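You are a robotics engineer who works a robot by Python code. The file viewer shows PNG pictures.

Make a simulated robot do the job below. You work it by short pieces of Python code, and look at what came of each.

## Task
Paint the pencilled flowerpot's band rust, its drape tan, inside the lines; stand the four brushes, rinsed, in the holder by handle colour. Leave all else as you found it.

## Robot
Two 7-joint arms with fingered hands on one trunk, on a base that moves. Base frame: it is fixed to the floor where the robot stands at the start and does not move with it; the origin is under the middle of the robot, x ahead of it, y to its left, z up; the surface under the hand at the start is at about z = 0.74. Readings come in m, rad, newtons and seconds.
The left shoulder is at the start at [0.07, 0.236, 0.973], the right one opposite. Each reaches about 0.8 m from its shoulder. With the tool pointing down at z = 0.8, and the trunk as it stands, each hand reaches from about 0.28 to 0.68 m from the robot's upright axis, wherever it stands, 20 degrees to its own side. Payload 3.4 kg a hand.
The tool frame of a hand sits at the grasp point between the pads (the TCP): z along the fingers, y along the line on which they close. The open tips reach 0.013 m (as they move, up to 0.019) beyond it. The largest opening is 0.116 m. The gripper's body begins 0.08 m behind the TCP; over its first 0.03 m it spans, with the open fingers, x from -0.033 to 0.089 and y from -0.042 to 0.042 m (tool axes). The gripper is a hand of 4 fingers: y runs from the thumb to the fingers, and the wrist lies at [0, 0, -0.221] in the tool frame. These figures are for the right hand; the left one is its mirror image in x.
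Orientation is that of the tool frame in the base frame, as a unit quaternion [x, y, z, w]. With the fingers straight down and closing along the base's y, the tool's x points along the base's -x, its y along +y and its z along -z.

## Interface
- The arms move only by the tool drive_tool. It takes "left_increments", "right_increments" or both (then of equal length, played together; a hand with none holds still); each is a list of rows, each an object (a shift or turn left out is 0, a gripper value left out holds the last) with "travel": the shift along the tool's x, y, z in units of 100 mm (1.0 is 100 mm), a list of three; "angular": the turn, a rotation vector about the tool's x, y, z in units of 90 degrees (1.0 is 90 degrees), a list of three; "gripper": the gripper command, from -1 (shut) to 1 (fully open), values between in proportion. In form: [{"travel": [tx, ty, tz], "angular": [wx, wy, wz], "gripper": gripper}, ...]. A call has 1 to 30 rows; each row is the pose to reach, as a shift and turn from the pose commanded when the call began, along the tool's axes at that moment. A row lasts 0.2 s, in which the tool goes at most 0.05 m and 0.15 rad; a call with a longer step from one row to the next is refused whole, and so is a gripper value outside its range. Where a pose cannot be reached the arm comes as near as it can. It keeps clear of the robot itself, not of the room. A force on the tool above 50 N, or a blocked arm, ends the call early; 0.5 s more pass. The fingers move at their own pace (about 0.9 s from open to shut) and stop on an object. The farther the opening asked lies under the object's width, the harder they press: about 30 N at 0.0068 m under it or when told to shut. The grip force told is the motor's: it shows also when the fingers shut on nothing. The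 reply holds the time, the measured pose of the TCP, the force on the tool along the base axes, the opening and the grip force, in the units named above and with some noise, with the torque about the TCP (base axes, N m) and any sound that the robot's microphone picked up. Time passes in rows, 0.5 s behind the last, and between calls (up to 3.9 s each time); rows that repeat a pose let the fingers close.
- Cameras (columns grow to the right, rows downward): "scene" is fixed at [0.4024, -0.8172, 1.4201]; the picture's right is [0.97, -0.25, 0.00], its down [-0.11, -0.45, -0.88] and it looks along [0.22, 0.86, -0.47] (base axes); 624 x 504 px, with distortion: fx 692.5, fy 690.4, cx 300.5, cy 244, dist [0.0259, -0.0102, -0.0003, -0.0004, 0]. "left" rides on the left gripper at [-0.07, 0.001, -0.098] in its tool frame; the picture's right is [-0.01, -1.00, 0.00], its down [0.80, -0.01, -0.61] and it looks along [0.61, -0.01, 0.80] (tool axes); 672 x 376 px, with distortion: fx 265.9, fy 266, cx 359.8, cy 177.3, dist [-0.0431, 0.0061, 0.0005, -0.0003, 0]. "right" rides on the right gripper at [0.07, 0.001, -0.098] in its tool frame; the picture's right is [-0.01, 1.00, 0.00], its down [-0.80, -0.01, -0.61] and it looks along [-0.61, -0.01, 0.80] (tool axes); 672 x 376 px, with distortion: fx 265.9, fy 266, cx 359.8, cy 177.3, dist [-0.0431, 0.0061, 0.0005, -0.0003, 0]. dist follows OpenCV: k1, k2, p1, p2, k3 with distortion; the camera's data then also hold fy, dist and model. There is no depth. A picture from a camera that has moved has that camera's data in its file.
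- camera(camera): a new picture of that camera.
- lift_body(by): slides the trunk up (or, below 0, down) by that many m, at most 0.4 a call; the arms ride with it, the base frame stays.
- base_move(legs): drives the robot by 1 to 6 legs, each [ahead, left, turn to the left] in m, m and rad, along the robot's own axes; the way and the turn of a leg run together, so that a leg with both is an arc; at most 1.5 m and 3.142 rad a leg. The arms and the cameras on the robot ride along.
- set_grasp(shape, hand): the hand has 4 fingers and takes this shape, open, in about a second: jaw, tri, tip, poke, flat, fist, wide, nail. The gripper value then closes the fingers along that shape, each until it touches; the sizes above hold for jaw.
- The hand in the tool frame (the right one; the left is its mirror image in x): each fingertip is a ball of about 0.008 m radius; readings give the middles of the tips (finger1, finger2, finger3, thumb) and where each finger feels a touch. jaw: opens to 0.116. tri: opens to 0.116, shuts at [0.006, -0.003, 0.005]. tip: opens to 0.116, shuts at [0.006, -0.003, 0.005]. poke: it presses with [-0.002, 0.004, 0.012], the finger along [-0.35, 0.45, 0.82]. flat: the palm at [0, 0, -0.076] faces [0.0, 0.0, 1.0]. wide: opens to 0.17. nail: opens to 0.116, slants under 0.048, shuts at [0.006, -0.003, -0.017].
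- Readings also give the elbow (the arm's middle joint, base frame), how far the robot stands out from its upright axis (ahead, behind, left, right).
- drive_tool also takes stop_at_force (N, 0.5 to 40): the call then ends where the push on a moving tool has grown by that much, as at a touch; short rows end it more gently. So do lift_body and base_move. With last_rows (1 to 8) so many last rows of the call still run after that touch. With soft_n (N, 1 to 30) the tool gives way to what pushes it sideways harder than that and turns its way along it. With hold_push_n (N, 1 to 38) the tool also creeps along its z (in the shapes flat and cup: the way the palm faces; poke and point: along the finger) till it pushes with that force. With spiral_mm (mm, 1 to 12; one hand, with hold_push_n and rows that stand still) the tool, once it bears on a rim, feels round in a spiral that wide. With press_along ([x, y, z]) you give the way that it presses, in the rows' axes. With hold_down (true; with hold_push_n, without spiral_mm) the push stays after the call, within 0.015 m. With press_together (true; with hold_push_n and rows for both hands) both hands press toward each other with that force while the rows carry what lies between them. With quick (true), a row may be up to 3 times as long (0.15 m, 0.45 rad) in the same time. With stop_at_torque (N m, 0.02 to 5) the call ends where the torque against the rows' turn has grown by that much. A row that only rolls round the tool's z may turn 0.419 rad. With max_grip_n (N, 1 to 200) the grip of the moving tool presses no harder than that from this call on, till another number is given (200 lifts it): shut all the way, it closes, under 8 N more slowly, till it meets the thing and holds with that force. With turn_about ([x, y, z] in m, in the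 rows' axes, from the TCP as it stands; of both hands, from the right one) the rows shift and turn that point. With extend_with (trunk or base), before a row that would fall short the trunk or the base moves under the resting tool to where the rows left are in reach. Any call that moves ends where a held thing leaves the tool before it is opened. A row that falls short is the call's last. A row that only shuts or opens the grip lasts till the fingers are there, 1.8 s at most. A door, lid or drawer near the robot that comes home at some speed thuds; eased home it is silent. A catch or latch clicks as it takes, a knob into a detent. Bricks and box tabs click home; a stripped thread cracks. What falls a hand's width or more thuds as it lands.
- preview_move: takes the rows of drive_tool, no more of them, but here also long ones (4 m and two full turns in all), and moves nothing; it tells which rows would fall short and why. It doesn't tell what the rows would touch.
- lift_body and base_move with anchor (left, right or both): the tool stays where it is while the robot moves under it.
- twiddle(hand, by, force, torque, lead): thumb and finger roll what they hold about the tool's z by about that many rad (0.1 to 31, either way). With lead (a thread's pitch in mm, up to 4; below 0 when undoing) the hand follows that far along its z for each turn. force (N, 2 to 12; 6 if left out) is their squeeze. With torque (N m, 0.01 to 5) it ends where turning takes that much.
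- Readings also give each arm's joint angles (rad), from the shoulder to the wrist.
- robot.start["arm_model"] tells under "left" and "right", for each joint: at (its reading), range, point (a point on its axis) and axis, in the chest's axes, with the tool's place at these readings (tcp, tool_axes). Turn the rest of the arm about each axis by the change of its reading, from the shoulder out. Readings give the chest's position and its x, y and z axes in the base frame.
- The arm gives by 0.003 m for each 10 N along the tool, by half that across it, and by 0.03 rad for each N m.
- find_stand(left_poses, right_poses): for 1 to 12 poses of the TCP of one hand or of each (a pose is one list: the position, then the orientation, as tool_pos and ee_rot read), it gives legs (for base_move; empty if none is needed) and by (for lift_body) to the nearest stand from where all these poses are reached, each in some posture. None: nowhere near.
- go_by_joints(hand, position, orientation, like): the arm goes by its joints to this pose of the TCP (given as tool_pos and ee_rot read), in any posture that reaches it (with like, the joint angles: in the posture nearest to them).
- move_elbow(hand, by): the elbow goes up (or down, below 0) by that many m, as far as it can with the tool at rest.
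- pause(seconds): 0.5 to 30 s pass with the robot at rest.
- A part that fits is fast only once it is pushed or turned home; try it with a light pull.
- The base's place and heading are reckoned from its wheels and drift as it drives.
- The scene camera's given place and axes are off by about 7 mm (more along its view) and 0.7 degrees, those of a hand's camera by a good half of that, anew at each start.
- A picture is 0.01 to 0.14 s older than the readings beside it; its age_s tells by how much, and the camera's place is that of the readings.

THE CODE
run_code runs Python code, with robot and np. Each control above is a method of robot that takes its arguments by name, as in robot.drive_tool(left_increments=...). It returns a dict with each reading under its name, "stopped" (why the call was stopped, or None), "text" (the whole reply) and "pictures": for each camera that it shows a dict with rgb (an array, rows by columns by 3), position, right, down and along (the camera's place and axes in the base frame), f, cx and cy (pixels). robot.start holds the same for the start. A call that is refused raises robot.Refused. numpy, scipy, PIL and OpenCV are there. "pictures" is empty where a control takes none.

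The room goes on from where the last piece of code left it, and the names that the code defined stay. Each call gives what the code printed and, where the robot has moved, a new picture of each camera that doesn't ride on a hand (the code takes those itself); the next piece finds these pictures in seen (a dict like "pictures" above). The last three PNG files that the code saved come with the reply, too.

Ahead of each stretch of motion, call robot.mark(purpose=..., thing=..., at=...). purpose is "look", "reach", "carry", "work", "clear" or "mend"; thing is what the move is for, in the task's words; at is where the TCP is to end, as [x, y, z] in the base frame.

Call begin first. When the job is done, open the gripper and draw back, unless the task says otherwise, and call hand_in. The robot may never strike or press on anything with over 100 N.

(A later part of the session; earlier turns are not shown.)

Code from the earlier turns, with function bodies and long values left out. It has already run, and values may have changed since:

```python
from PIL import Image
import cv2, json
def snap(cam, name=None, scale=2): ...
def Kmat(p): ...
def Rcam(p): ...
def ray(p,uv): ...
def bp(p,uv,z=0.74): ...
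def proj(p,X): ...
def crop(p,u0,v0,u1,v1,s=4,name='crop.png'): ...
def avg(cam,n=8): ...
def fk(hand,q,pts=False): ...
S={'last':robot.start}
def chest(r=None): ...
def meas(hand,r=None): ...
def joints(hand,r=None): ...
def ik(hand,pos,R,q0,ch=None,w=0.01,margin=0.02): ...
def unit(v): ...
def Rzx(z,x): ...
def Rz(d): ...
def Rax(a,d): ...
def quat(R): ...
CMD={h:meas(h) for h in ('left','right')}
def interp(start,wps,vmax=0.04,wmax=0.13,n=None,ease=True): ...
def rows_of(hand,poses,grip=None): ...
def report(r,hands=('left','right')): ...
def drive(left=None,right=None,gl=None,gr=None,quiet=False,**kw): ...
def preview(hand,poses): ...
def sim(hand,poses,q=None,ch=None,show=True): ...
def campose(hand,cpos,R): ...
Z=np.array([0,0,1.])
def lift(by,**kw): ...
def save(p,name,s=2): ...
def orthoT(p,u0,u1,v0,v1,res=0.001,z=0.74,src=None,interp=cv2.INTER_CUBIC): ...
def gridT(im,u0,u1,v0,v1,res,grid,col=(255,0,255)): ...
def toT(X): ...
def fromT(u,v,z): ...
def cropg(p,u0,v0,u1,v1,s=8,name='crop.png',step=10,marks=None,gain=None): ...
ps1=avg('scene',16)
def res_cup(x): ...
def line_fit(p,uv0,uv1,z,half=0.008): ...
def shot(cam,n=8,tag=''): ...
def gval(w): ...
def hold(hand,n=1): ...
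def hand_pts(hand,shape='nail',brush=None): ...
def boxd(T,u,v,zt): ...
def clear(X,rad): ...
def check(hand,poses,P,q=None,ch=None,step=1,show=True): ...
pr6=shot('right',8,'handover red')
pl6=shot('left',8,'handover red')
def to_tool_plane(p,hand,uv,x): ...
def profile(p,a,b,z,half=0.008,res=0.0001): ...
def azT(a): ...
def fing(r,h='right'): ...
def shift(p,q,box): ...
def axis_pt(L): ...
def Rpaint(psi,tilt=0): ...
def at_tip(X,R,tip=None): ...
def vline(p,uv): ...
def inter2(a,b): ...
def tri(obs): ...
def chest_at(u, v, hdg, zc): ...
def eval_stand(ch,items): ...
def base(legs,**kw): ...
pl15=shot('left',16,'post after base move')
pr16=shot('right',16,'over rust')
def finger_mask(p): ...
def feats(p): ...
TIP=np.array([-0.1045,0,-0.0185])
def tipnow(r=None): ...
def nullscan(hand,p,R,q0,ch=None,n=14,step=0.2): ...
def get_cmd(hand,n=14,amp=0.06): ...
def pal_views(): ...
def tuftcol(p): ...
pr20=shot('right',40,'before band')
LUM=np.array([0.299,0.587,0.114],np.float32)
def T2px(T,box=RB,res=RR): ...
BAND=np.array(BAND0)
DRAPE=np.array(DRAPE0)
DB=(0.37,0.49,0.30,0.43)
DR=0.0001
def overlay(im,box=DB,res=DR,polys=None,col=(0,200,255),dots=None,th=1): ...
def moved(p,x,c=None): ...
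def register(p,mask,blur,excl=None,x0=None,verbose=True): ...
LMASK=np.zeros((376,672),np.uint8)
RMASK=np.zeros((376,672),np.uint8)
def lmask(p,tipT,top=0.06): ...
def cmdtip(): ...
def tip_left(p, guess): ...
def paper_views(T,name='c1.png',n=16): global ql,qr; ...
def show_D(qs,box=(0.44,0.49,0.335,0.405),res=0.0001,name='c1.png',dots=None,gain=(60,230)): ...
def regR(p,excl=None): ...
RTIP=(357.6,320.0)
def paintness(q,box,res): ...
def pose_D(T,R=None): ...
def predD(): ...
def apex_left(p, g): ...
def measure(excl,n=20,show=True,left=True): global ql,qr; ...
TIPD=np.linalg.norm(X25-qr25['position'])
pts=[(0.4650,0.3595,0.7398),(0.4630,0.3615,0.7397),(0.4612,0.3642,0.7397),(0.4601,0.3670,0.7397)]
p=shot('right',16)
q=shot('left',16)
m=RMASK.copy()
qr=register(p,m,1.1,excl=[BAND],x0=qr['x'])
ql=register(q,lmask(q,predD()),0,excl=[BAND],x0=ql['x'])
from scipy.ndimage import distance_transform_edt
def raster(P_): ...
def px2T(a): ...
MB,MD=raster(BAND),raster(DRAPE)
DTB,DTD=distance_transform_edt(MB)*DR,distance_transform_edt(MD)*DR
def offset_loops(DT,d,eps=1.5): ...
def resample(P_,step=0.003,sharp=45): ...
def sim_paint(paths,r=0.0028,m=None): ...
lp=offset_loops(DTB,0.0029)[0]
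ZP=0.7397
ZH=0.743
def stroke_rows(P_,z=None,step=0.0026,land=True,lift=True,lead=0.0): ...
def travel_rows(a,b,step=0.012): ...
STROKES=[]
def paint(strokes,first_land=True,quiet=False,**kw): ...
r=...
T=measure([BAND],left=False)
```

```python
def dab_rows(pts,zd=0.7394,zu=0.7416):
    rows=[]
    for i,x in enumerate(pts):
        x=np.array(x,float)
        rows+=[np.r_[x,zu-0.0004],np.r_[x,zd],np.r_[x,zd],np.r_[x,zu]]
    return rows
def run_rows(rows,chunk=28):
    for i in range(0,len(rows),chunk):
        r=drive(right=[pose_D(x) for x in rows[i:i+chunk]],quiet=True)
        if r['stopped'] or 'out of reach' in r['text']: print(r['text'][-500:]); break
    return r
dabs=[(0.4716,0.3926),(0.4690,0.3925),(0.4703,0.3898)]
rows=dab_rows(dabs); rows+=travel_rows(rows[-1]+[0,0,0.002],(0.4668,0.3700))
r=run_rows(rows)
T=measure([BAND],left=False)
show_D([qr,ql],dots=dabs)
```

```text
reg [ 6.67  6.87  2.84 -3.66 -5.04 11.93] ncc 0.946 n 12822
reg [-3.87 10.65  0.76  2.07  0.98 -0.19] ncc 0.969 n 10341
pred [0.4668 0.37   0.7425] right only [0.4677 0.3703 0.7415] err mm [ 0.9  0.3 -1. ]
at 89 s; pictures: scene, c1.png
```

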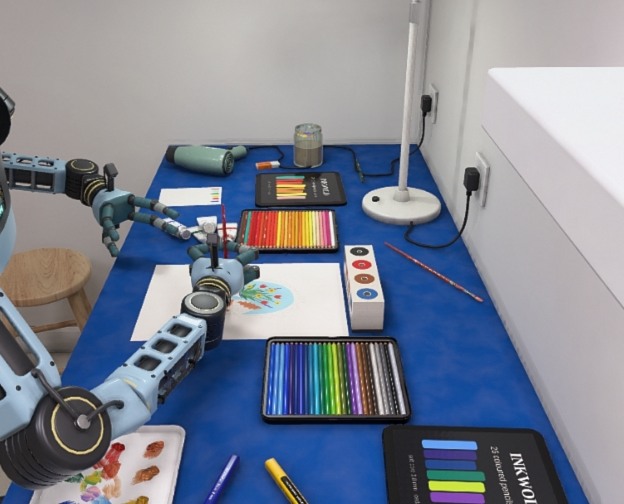

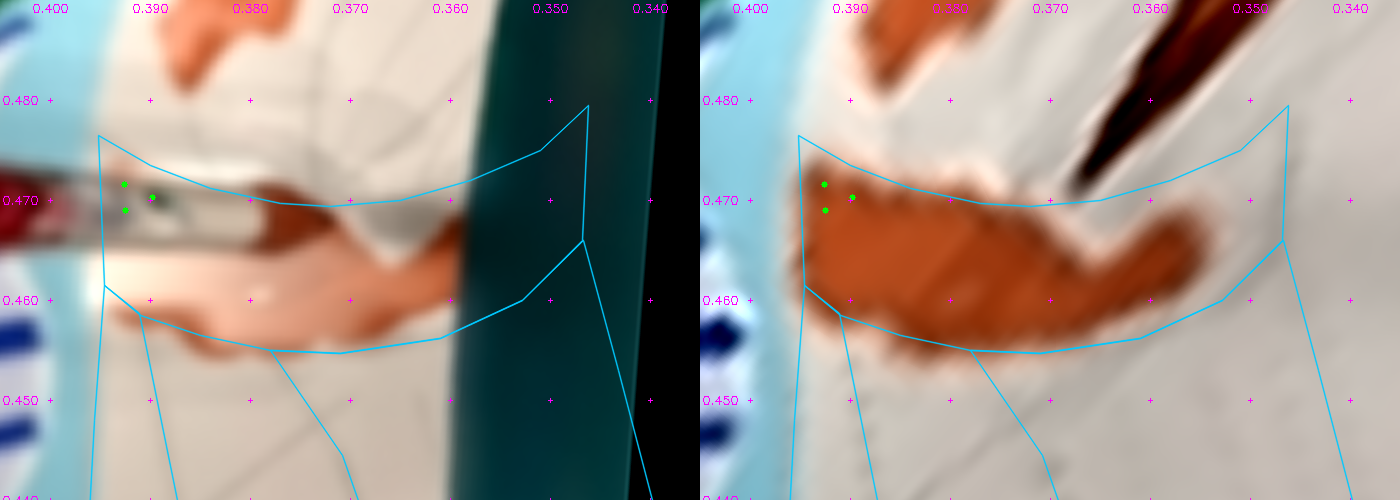

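```python
dabs=[(0.4663,0.3692),(0.4643,0.3655),(0.4670,0.3658),(0.4658,0.3622),(0.4680,0.3622),(0.4688,0.3592),(0.4699,0.3563),(0.4712,0.3535),(0.4728,0.3508),(0.4740,0.3489)]
r=run_rows(dab_rows(dabs)+[np.r_[dabs[-1],0.7425]],chunk=21 if False else 24)
T=measure([BAND],left=False)
show_D([qr,ql],dots=dabs)
```

```text
reg [ 6.42  5.86  2.52 -4.99 -5.7  11.05] ncc 0.831 n 12924
reg [-3.72 10.64  0.58  1.85  0.6  -0.56] ncc 0.972 n 10501
pred [0.474  0.3489 0.7425] right only [0.4744 0.3486 0.7419] err mm [ 0.4 -0.3 -0.6]
at 98 s; pictures: scene, c1.png
```

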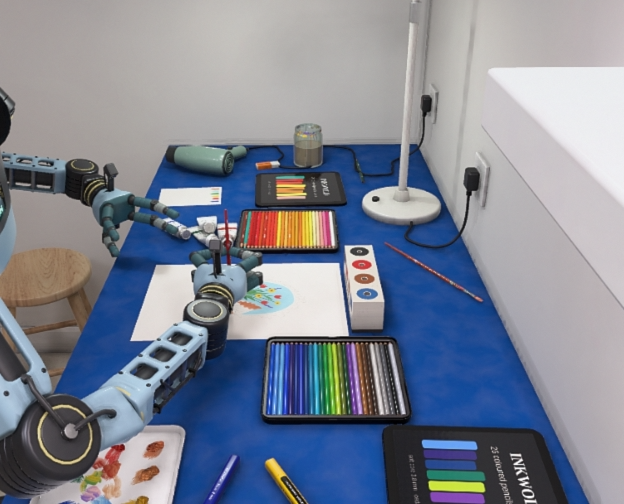

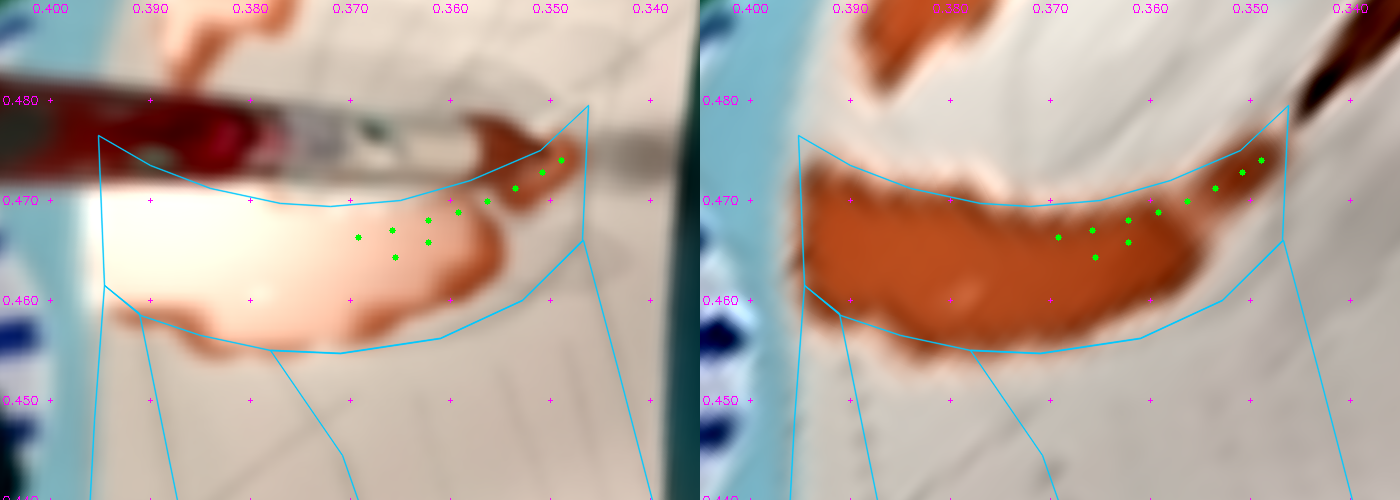

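```python
dabs=[(0.4706,0.3491),(0.4674,0.3493),(0.4680,0.3527),(0.4700,0.3563),(0.4650,0.3540),(0.4645,0.3513),(0.4622,0.3536),(0.4604,0.3565),(0.4590,0.3596),(0.4580,0.3628),(0.4574,0.3660)]
rows=dab_rows(dabs,zd=0.7392); rows+=[np.r_[dabs[-1],0.745],np.array([0.452,0.352,0.752]),np.array([0.444,0.336,0.760]),np.array([0.44,0.325,0.765])]
r=run_rows(rows,chunk=24)
T=measure([BAND],left=False)
show_D([qr,ql],dots=dabs); print(tuftcol(qr),tuftcol(pr20))
```

```text
reg [  5.93   5.44   3.45  -2.23 -12.18   5.36] ncc 0.801 n 13116
reg [-3.81 10.59  0.74  1.82  0.6  -0.49] ncc 0.973 n 10765
pred [0.44  0.325 0.765] right only [0.4392 0.3234 0.7634] err mm [-0.8 -1.6 -1.6]
[141. 103.  90.] [148. 100.  83.]
at 109 s; pictures: scene, c1.png
```

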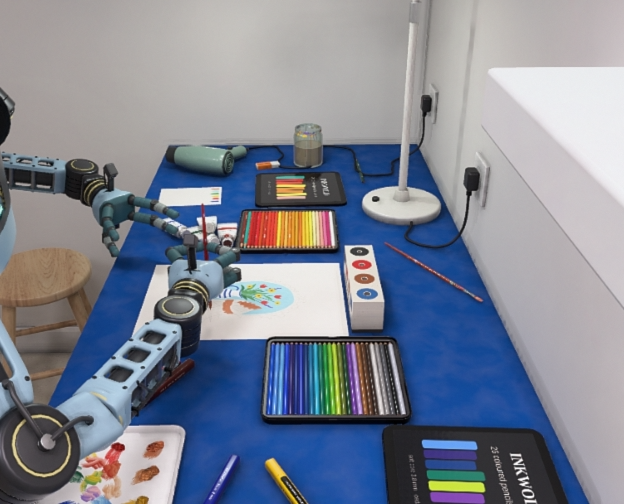

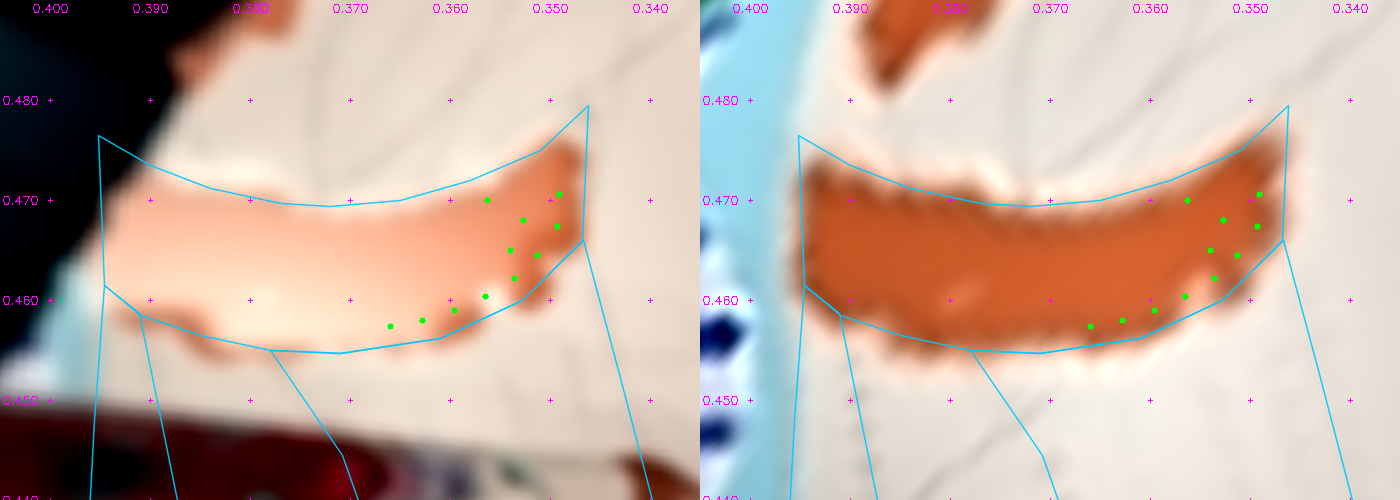

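```python
qL0=register(pl15,LMASK,0,x0=ql['x']-0*ql['x'],verbose=False)
def paint_alpha(q,ref):
    # luminance is sharper than colour in these pictures: use the blue channel against the bare paper, shadows taken out by a local estimate
    o=orthoT(q,*DB,res=DR,src=np.ascontiguousarray(q['rgbf'])); return o
o=paint_alpha(ql,None); Y=o@LUM
sub=(slice(0,500),slice(250,950))
def cover(q,mask,thr=0.5,name='c1.png',box=DB):
    o=orthoT(q,*DB,res=DR,src=np.ascontiguousarray(q['rgbf'])); ch=(o[...,0]-o[...,2])/(o[...,0]+o[...,2]+1e-6)
    full=np.percentile(ch[mask],70); a=np.clip((ch-0.025)/(full-0.025),0,1)
    return a
a=cover(ql,MB); P=a>0.42
near=distance_transform_edt(~MB)*DR
leaf=np.zeros_like(MB); leaf[:125,350:650]=True
print('cover',P[MB].mean(),'outside mm2',(P&~MB&(near<0.005)&~leaf).sum()*0.01,'beyond1mm',(P&(near>0.001)&(near<0.005)&~leaf).sum()*0.01)
im=np.clip((Y[sub]-90)/(225-90)*255,0,255).astype(np.uint8)
Image.fromarray(np.hstack([overlay(np.clip((Y-90)/135*255,0,255).astype(np.uint8),polys=[BAND])[sub],overlay((P*255).astype(np.uint8),polys=[BAND],col=(255,0,0))[sub]])).save('c1.png')
cropg(ql,305,60,365,105,18,'c2.png',step=0)
```

```text
cover 0.927727081285975 outside mm2 32.56 beyond1mm 3.96
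at 109 s; pictures: c1.png, c2.png
```

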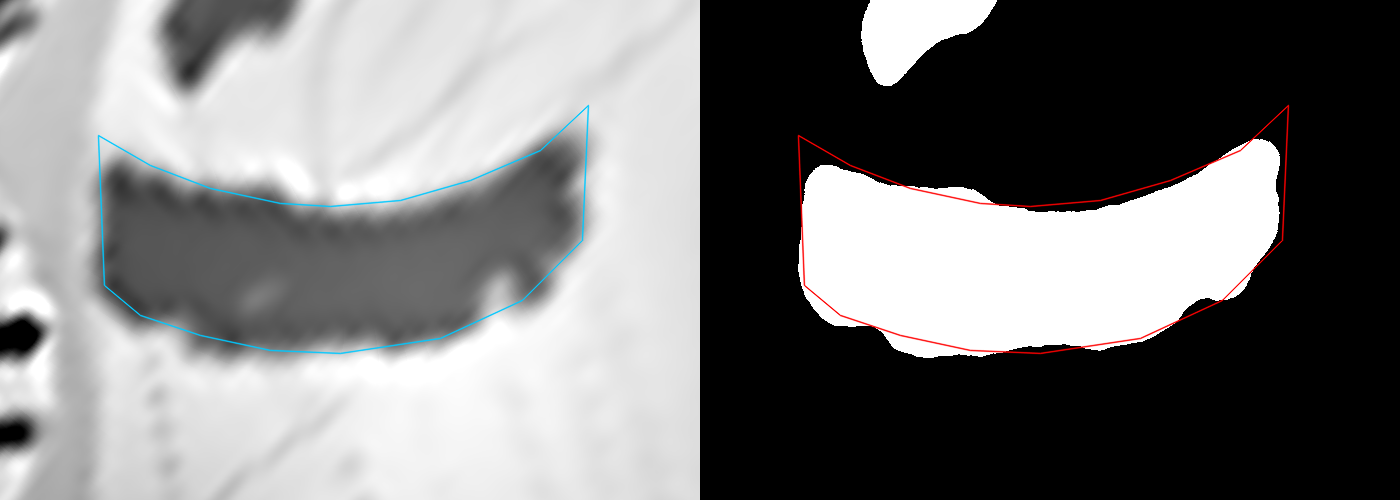

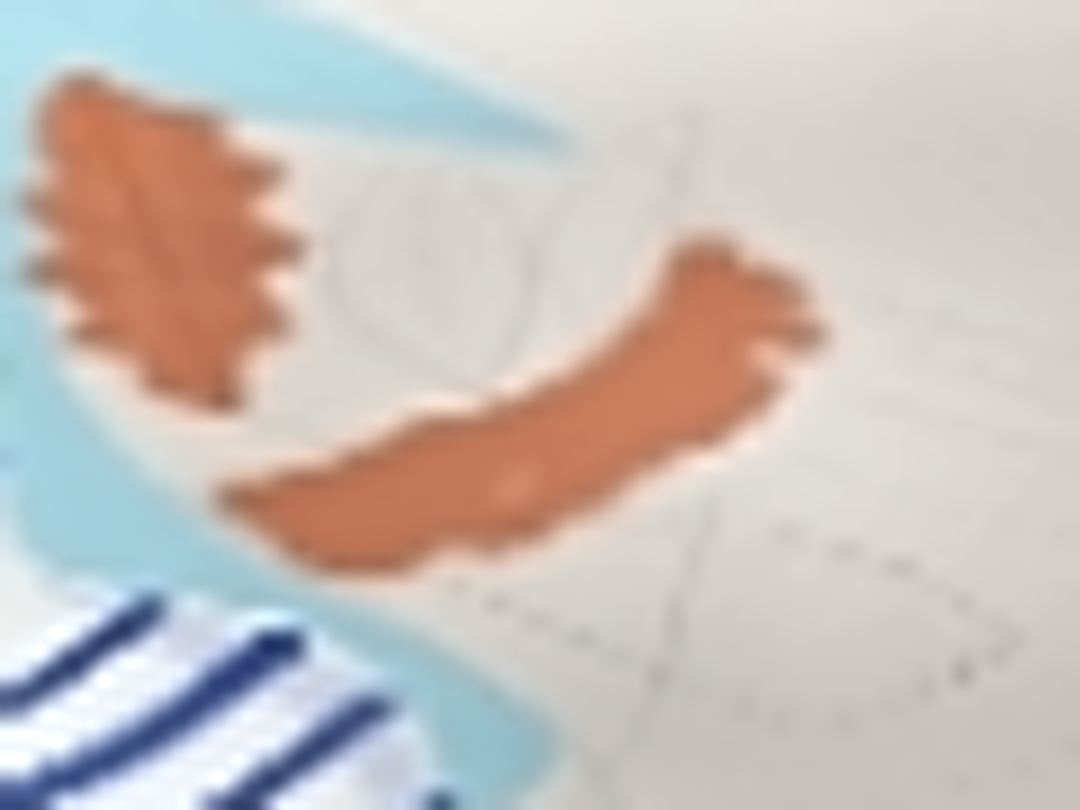

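```python
def dab_rows(pts,zd=0.7395,zu=0.7414):
    rows=[]
    for x in pts:
        x=np.array(x,float); rows+=[np.r_[x,zu],np.r_[x,0.7400],np.r_[x,zd],np.r_[x,zd],np.r_[x,zu]]
    return rows
def dab(pts,**kw):
    cur=predD(); groups=[]; g=[]
    for x in pts:
        rows=dab_rows([x],**kw); d=np.linalg.norm(np.array(x)-cur[:2])
        if d>0.006: rows=travel_rows(np.r_[cur[:2],max(cur[2],0.7425)],x)+rows
        if len(g)+len(rows)>29: groups.append(g); g=[]
        g+=rows; cur=rows[-1]
    groups.append(g+[np.r_[cur[:2],0.7425]])
    for g in groups:
        r=drive(right=[pose_D(x) for x in g],quiet=True)
        if r['stopped'] or 'out of reach' in r['text']: print(r['text'][-500:]); break
    return r
dabs=[(0.4611,0.3556),(0.4712,0.3488),(0.4752,0.3485),(0.4698,0.3587),(0.4686,0.3620),(0.4677,0.3655),(0.4673,0.3690),(0.4672,0.3725),(0.4604,0.3790),(0.4727,0.3932)]
drive(right=[pose_D(x) for x in ((0.448,0.337,0.756),(0.458,0.351,0.747),(0.4611,0.3556,0.743))],quiet=True)
r=dab(dabs)
r=drive(right=interp(CMD['right'],[pose_D((0.465,0.38,0.75)),pose_D((0.44,0.325,0.768))],vmax=0.02))
T=measure([BAND],left=False)
o=orthoT(ql,*DB,res=DR,src=np.ascontiguousarray(ql['rgbf'])); Y=o@LUM; P=cover(ql,MB)>0.42
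print('cover',P[MB].mean(),'outside mm2',(P&~MB&(near<0.005)&~leaf).sum()*0.01,'beyond1mm',(P&(near>0.001)&(near<0.005)&~leaf).sum()*0.01)
show_D([qr,ql],dots=dabs)
```

```text
t 123.0 stopped None
  right [0.5088 0.2189 0.8714] dp mm [0.5 0.5 0.1] drot [ 0.001 -0.001 -0.002] F [0.5, -0.4, -0.4] w 0.0036 gf 18.3 q [0.38, 0.773, -1.002, 2.018, 2.405, -0.232, -0.113]
reg [ 5.15  4.34  4.87 -6.21 -8.96  9.54] ncc 0.753 n 12909
reg [-3.78 10.61  0.66  1.93  0.65 -0.44] ncc 0.973 n 10790
pred [0.44  0.325 0.768] right only [0.4396 0.3246 0.7685] err mm [-0.4 -0.4  0.5]
cover 0.948982170433806 outside mm2 37.69 beyond1mm 4.26
at 123 s; pictures: scene, c1.png
```

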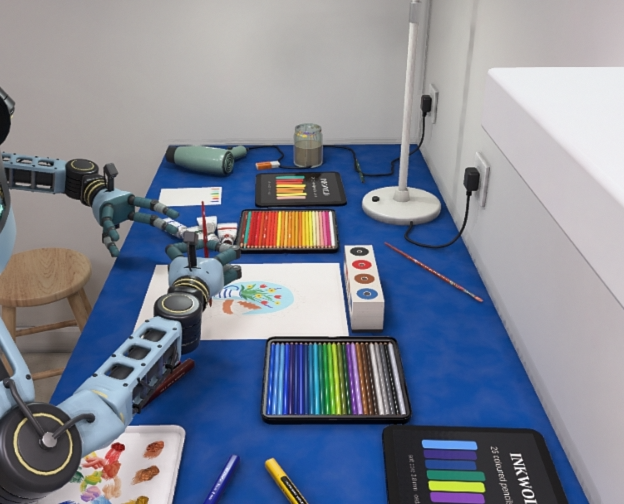

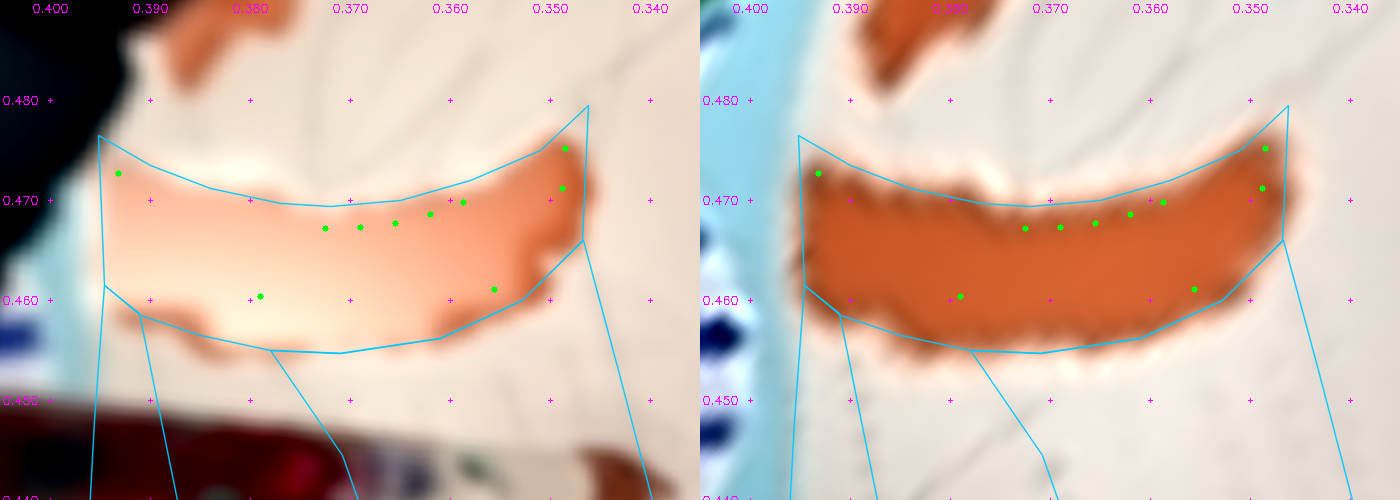

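```python
TIP=TIP.copy()
BR=(-0.1045,0.095,-0.0185)
def tip_path(wps,vmax=0.04,wmax=0.13,tip=None,start=None,**kw):
    return interp(start or CMD['right'],[at_tip(fromT(*x),R,tip) for x,R in wps],vmax=vmax,wmax=wmax,**kw)
RC=Rpaint(0,8)
path=tip_path([((0.50,0.12,0.82),Rpaint(62,3)),((0.60,-0.13,0.868),Rpaint(25,6)),((0.655,-0.283,0.868),RC)])
print(len(path),preview('right',path))
q=check('right',path,hand_pts('right','nail',BR),step=2)
```

```text
18 every row is in reach
right fingertips at the last pose, as now bent (base frame): [[0.579, -0.447, 0.99], [0.574, -0.446, 0.953], [0.579, -0.43, 0.953], [0.584, -0.431, 0.99]]
0 [0.446 0.318 0.876] [ 0.34  0.83 -0.95  2.06  2.42 -0.22 -0.12] 0.0 0.0 elb [ 0.3  -0.18  0.91] {'table': 0.028}
2 [0.473 0.246 0.896] [ 0.07  1.02 -0.65  2.21  2.53 -0.19 -0.15] 0.0 0.0 elb [ 0.26 -0.23  0.94] {'table': 0.048}
4 [0.499 0.173 0.915] [-0.36  1.12 -0.15  2.3   2.64 -0.2  -0.18] 0.0 0.0 elb [ 0.22 -0.26  0.97] {}
6 [0.529 0.101 0.931] [-0.75  1.08  0.32  2.32  2.65 -0.22 -0.11] 0.0 0.0 elb [ 0.17 -0.27  0.99] {}
8 [0.561 0.029 0.944] [-0.94  1.02  0.61  2.29  2.64 -0.21 -0.02] 0.0 0.0 elb [ 0.14 -0.28  1.  ] {}
10 [ 0.593 -0.043  0.957] [-1.06  1.    0.81  2.23  2.65 -0.17  0.07] 0.0 0.0 elb [ 0.13 -0.28  1.01] {}
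12 [ 0.625 -0.115  0.969] [-1.13  1.03  0.95  2.13  2.59 -0.11  0.22] 0.0 0.0 elb [ 0.13 -0.28  1.03] {}
14 [ 0.653 -0.189  0.97 ] [-1.13  1.06  0.99  2.    1.7  -0.04  1.17] 0.0 0.0 elb [ 0.14 -0.29  1.03] {}
16 [ 0.681 -0.264  0.969] [-0.87  1.05  0.87  1.84  0.91 -0.16  1.9 ] 0.0 0.0 elb [ 0.16 -0.28  1.  ] {'cup': 0.028}
17 [ 0.688 -0.283  0.969] [-0.79  1.04  0.83  1.79  0.86 -0.2   1.93] 0.0 0.0 elb [ 0.16 -0.28  1.  ] {'cup': 0.028}
worst {'table': 0.028, 'cup': 0.028, 'sharp': 0.076, 'holder': 0.179, 'wall': 0.243}
at 123 s; pictures: scene
```

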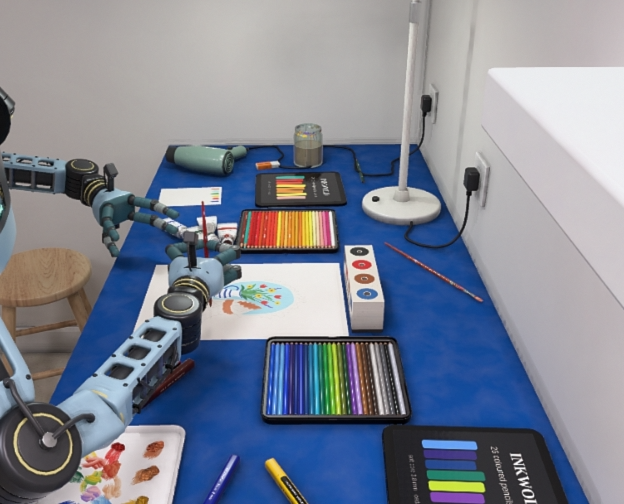

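```python
RC=Rpaint(22,6)
path=tip_path([((0.50,0.12,0.82),Rpaint(72,3)),((0.60,-0.13,0.865),Rpaint(43,5)),((0.650,-0.283,0.858),RC)])
print(len(path),preview('right',path).split('\n')[0])
robot.mark(purpose='carry',thing='red brush to the water cup',at=path[-1][0].tolist())
r=drive(right=path); fing(r)
pr30=shot('right',12,'over cup'); save(pr30,'right.png')
```

```text
18 every row is in reach
t 127.7 stopped None
  right [ 0.5883 -0.4306  0.9591] dp mm [-1.5 -0.8 -0.9] drot [ 0.001  0.005 -0.   ] F [0.5, -0.1, 0.2] w 0.0036 gf 17.7 q [-0.609, 1.019, 0.789, 1.503, 2.407, -0.607, 0.271]
  w 0.0036 gf 17.7 meanF None 
  tips [[0.0186, 0.0087, -0.0184], [-0.0194, 0.0071, -0.0197], [-0.0193, -0.0075, -0.0196], [0.0194, -0.0089, -0.02]] 
  touch [[0.0187, 0.0022, -0.0189], [-0.0191, 0.0034, -0.0187], [-0.0193, -0.0028, -0.0193], [0.0182, -0.0027, -0.0188]]
at 128 s; pictures: scene, right.png
```

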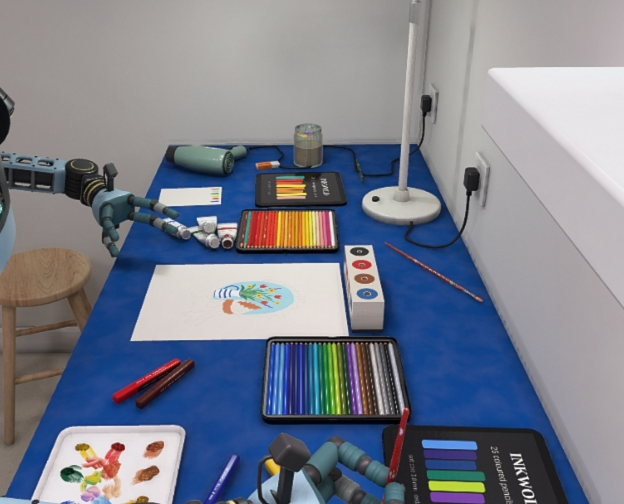

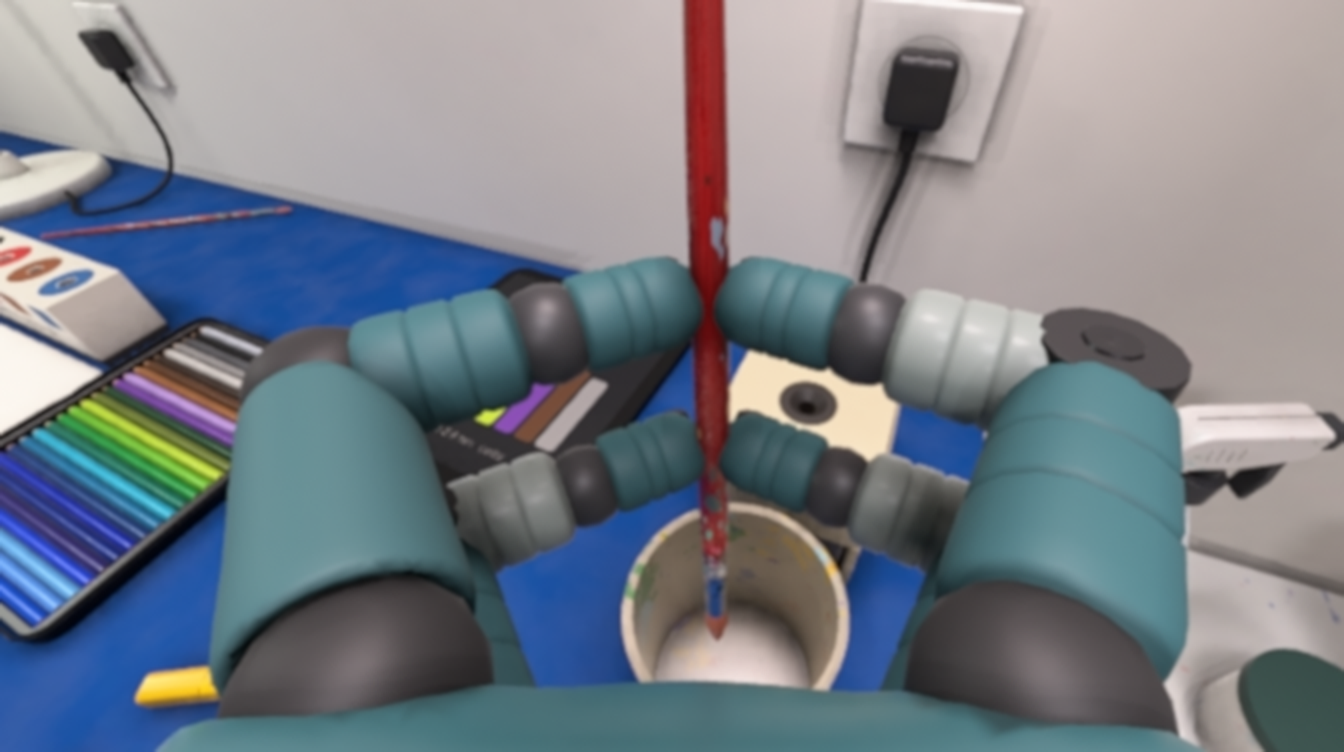

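```python
pr30=shot('right',30,'over cup')
cropg(pr30,300,240,440,345,8,'c1.png',step=0,gain=(40,220))
cropg(pl6,270,0,470,100,6,'c2.png',step=0)
cropg(pr20,360,5,450,80,12,'c3.png',step=0)
c=np.array([(311.5,308),(424,305),(370,252)]); print(toT(bp(pr30,c,0.834)), toT(bp(pr30,[(328,335),(406,337),(368,303)],0.745)))
```

```text
[[ 0.648  -0.2449  0.834 ]
 [ 0.6808 -0.3217  0.834 ]
 [ 0.7078 -0.2688  0.834 ]] [[ 0.655  -0.2455  0.745 ]
 [ 0.6819 -0.318   0.745 ]
 [ 0.6991 -0.2713  0.745 ]]
at 128 s; pictures: c1.png, c2.png, c3.png
```

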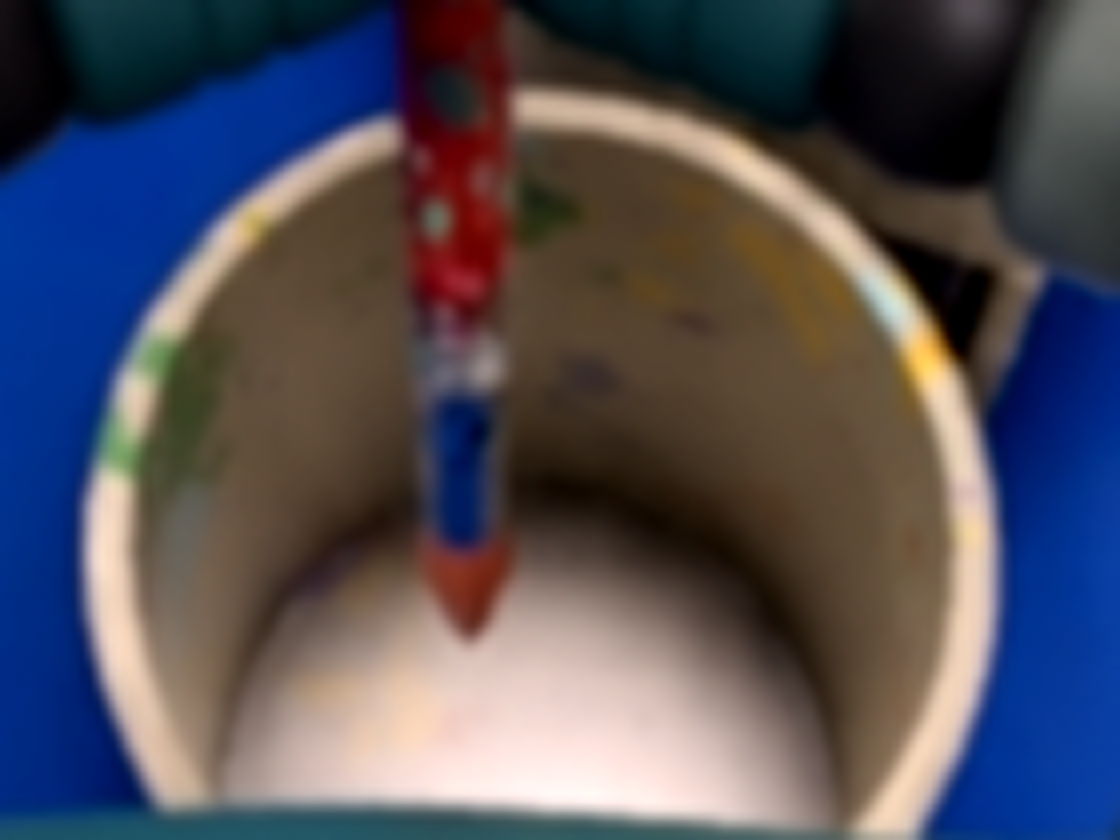

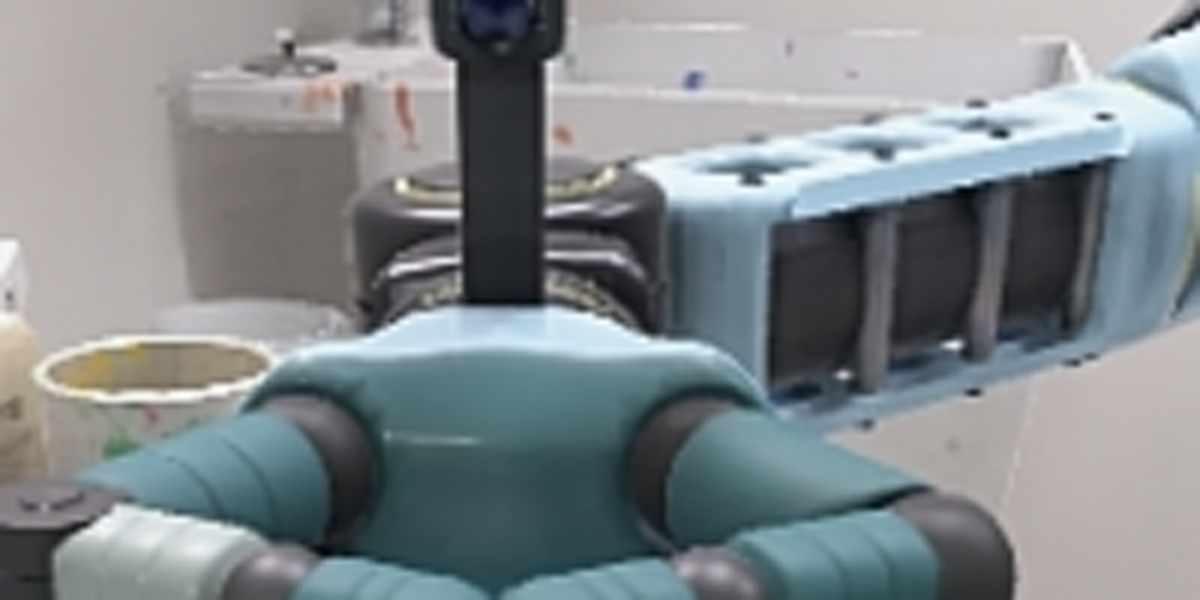

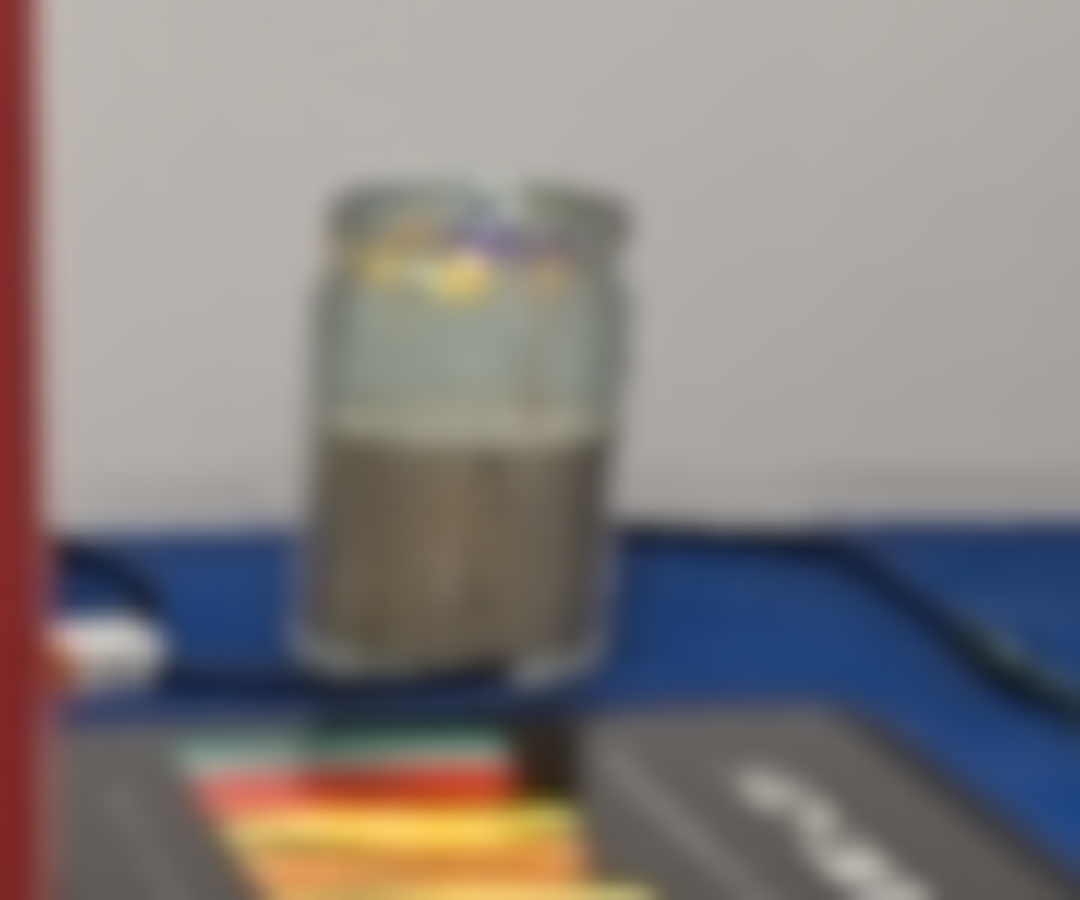

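```python
ps30=shot('scene',16)
cropg(ps30,280,112,340,175,12,'c1.png',step=5); cropg(pr20,375,12,425,70,13,'c2.png',step=5); cropg(pr6,452,12,500,62,14,'c3.png',step=5)
print('pole',toT(tri([(ps30,(402.5,186)),(pr20,(527,68))])[0]),toT(tri([(ps30,(402.5,186)),(pr6,(577,63))])[0]))
print('stool',tri([(ps1,(38,273)),(pr16,(134,150))]))
```

```text
pole [0.8255 0.7737 0.7948] [0.8262 0.7841 0.7934]
stool (array([0.1199, 0.9142, 0.4862]), [array([ 1.1, -0.6]), array([-0.8,  0.7])])
at 128 s; pictures: c1.png, c2.png, c3.png
```

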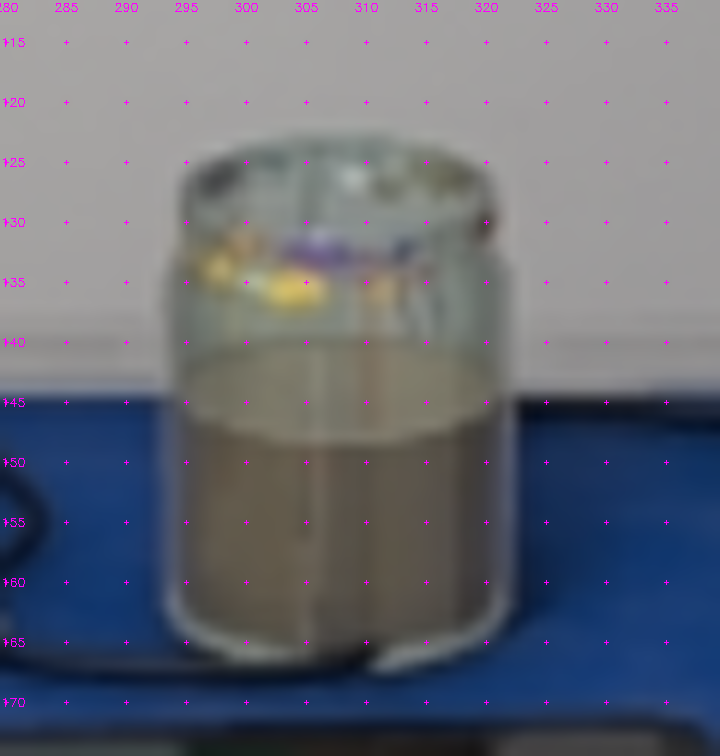

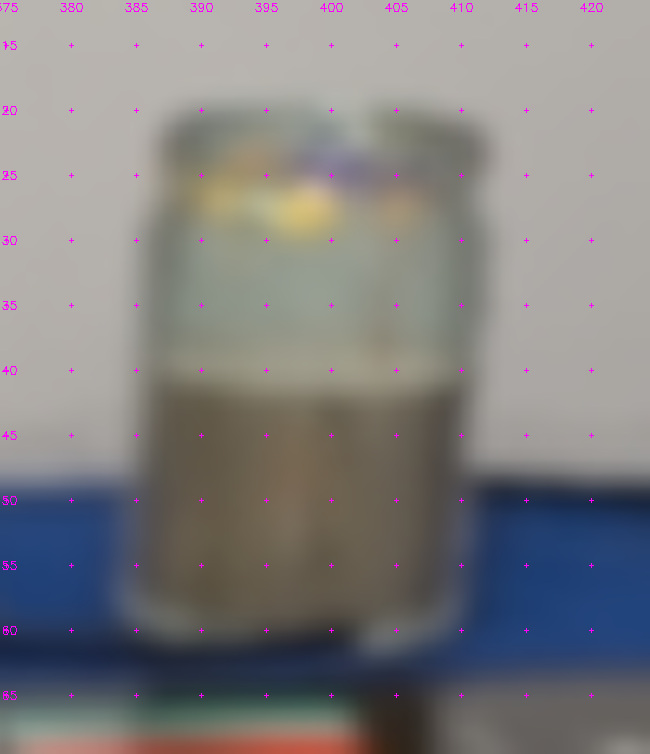

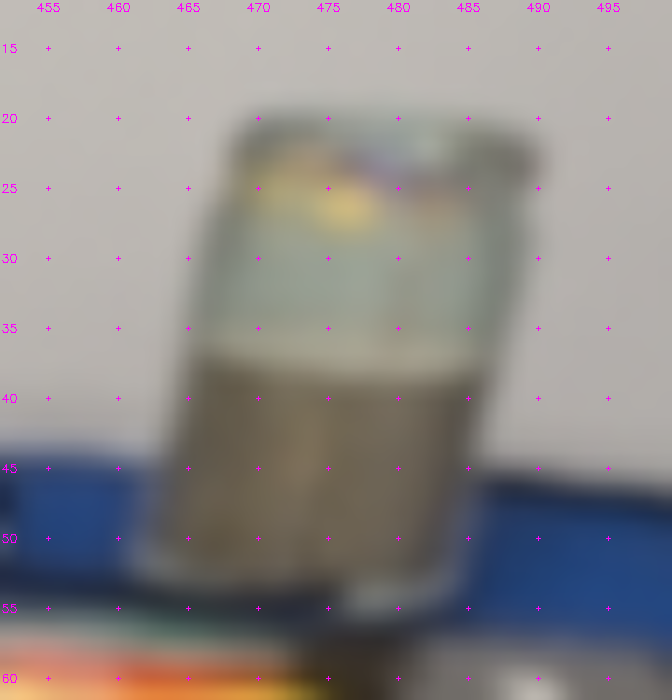

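```python
print('base',toT(bp(ps30,(307.8,163.0))),'width',np.linalg.norm(bp(ps30,(293.2,162.5))-bp(ps30,(322.3,162.5))))
print('water',toT(tri([(ps30,(307.8,144.2)),(pr20,(398.6,39.9))])[0]),toT(tri([(ps30,(307.8,144.2)),(pr6,(476,36.5))])[0]))
print('rim',toT(tri([(ps30,(307.7,127.0)),(pr20,(399.7,21.2))])[0]),toT(tri([(ps30,(307.7,127.0)),(pr6,(479.5,21))])[0]))
J0=bp(ps30,(307.8,163.0))
for z in (0.80,0.805,0.85,0.855,0.86): print(z,proj(ps30,J0+Z*(z-0.74)))
print('wall left',toT(bp(ps30,(340,144.5))),toT(bp(pr20,(430,48.5))))
def robot_pose(r=None): x,y,h=(r or S['last'])['robot x, y, heading']; return np.array([x,y,0]),h
def leg_to(u,v,hT):
    p,h=robot_pose(); d=Rz(-np.degrees(h))@(fromT(u,v,0)-p); dh=np.radians(hT-14.2)-h
    return d,dh
print(toT(robot_pose()[0]),leg_to(0.10,0.45,68))
```

```text
base [0.6107 1.0691 0.74  ] width 0.07895504375259423
water [0.6114 1.0376 0.8031] [0.6116 1.0507 0.7993]
rim [0.6113 1.0415 0.8486] [0.6117 1.0528 0.8455]
0.8 [307.9236 141.932 ]
0.805 [307.933  140.1454]
0.85 [308.0179 123.8552]
0.855 [308.0275 122.0214]
0.86 [308.0371 120.1828]
wall left [0.7054 1.2172 0.74  ] [0.7697 1.2264 0.74  ]
[0.0468 0.1944 0.    ] (array([0.1131, 0.2353, 0.    ]), np.float64(0.9439871375729493))
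at 128 s; pictures: none, as the robot has not moved
```

```python
JAR=np.array([0.611,1.055])
def twist_leg(d,th):
    if abs(th)<1e-4: return [float(d[0]),float(d[1]),0.0]
    Vm=np.array([[np.sin(th),-(1-np.cos(th))],[1-np.cos(th),np.sin(th)]])/th; a=np.linalg.solve(Vm,d[:2]); return [float(a[0]),float(a[1]),float(th)]
def robot_pt(x,y,z): p,h=robot_pose(); return p+Rz(np.degrees(h))@np.array([x,y,z])
def hT(): return np.degrees(robot_pose()[1])+14.2
ST3=(0.10,0.445,78); ST2=(0.047,0.195,14)
ch3=(fromT(ST3[0],ST3[1],1.09),Rz(ST3[2]-14.2))
for psi in (85,95,105):
    print(psi); check('right',[at_tip(fromT(*JAR,z),Rpaint(psi,10)) for z in (0.87,0.772)],hand_pts('right','nail'),q=joints('right'),ch=ch3)
carry=at_tip(robot_pt(0.52,-0.33,0.872),Rpaint(hT()+20,10))
path=interp(CMD['right'],[carry]); print(preview('right',path).split('\n')[0]); check('right',path,hand_pts('right','nail',BR),step=3)
leg=twist_leg(*leg_to(*ST3)); print(leg)
```

```text
85
0 [0.614 1.091 0.97 ] [ 1.55  1.03 -1.8   1.34  2.84  0.19  0.39] 0.0 0.0 elb [0.6  0.58 1.08] {}
1 [0.614 1.091 0.872] [ 0.97  0.9  -1.21  1.16  2.28  0.13  0.6 ] 0.0 0.0 elb [0.57 0.58 0.99] {}
worst {'table': 0.106, 'cup': 0.785, 'sharp': 0.768, 'holder': 0.166, 'wall': 0.252}
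95
0 [0.608 1.091 0.97 ] [ 0.69  0.55 -0.09  1.22  1.21 -0.66  0.91] 0.0 0.0 elb [0.52 0.6  0.93] {}
1 [0.608 1.091 0.872] [ 0.61  0.43  0.    1.03  1.41 -0.59  0.49] 0.0 0.0 elb [0.49 0.6  0.9 ] {}
worst {'table': 0.103, 'cup': 0.802, 'sharp': 0.791, 'holder': 0.163, 'wall': 0.243}
105
0 [0.602 1.09  0.97 ] [ 0.79  0.61 -0.17  1.05  1.57 -0.77  0.6 ] 0.0 0.0 elb [0.53 0.61 0.95] {}
1 [0.602 1.09  0.872] [ 0.73  0.48 -0.07  0.83  1.69 -0.77  0.22] 0.0 0.0 elb [0.51 0.62 0.93] {}
worst {'table': 0.106, 'cup': 0.81, 'sharp': 0.796, 'holder': 0.17, 'wall': 0.212}
every row is in reach
0 [ 0.676 -0.254  0.961] [-0.64  1.02  0.78  1.57  2.39 -0.56  0.3 ] 0.0 0.0 elb [ 0.18 -0.27  0.98] {'cup': 0.019}
3 [ 0.67  -0.145  0.965] [-0.81  1.1   0.77  1.88  2.3  -0.3   0.48] 0.0 0.0 elb [ 0.17 -0.28  1.  ] {}
6 [ 0.664 -0.035  0.97 ] [-1.13  1.36  0.9   2.08  2.84  0.04  0.1 ] 0.0 0.0 elb [ 0.21 -0.29  1.06] {}
8 [0.661 0.019 0.972] [-1.13  1.49  0.87  2.14  2.84  0.17  0.16] 0.0 0.0 elb [ 0.25 -0.29  1.07] {}
worst {'table': 0.115, 'cup': 0.019, 'sharp': 0.082, 'holder': 0.289, 'wall': 0.256}
[0.22881601699415, 0.14333742931418994, 1.1185200627723821]
at 128 s; pictures: scene
```

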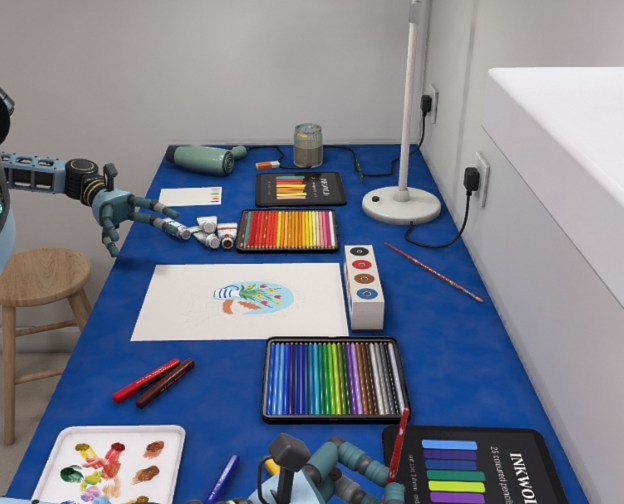

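```python
carry=at_tip(robot_pt(0.53,-0.34,0.872),Rpaint(hT()+35,10))
path=interp(CMD['right'],[carry]); print(preview('right',path).split('\n')[0])
jar_pose=at_tip(fromT(*JAR,0.868),Rpaint(103,10))
robot.mark(purpose='carry',thing='red brush to the water jar',at=jar_pose[0].tolist())
r=drive(right=path)
def base(legs,**kw):
    p0,h0=robot_pose(); r=robot.base_move(legs=legs,**kw); S['last']=r; p1,h1=robot_pose()
    Rr=Rz(np.degrees(h1-h0)); anc=kw.get('anchor')
    for h in CMD:
        if anc in (h,'both'): CMD[h]=meas(h,r)
        else: CMD[h]=(p1+Rr@(CMD[h][0]-p0),Rr@CMD[h][1])
    report(r); print('robot T',toT(p1),'heading',hT(),r['chest position']); 
    if r['stopped']: print(r['text'][-400:])
    return r
leg=twist_leg(*leg_to(*ST3)); f=0.35
p0,h0=robot_pose(); th=leg[2]*f; Vm=np.array([[np.sin(th),-(1-np.cos(th))],[1-np.cos(th),np.sin(th)]])/th
print('twist ->',toT(p0+Rz(np.degrees(h0))@np.r_[Vm@np.array(leg[:2])*f,0]),'straight ->',toT(p0+Rz(np.degrees(h0))@np.r_[np.array(leg[:2])*f,0]))
r=base([[x*f for x in leg]])
```

```text
every row is in reach
t 130.0 stopped None
  right [ 0.6523 -0.146   0.9703] dp mm [ 1.  -1.1 -1.4] drot [ 0.001  0.004 -0.008] F [0.1, 0.0, 0.4] w 0.0034 gf 18.3 q [-0.288, 1.337, 0.176, 1.916, 2.442, -0.337, 0.419]
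twist -> [0.0977 0.2734 0.    ] straight -> [0.1125 0.2624 0.    ]
t 131.9 stopped None
  left [0.3663 0.5721 0.8244] dp mm [-1.7  1.7 -0.1] drot [ 0.     0.001 -0.002] F [0.0, 0.2, 0.4] w 0.1157 gf 0.1 q [-0.993, 0.651, 0.499, 2.194, 2.248, -0.958, -0.119]
  right [0.8002 0.1532 0.971 ] dp mm [-2.1  2.1 -0.7] drot [ 0.     0.004 -0.01 ] F [-0.7, -0.4, -0.2] w 0.0034 gf 18.3 q [-0.284, 1.337, 0.173, 1.916, 2.442, -0.339, 0.417]
robot T [0.1006 0.2695 0.    ] heading 36.25887511253669 [0.164, 0.2385, 1.0926]
at 132 s; pictures: scene
```

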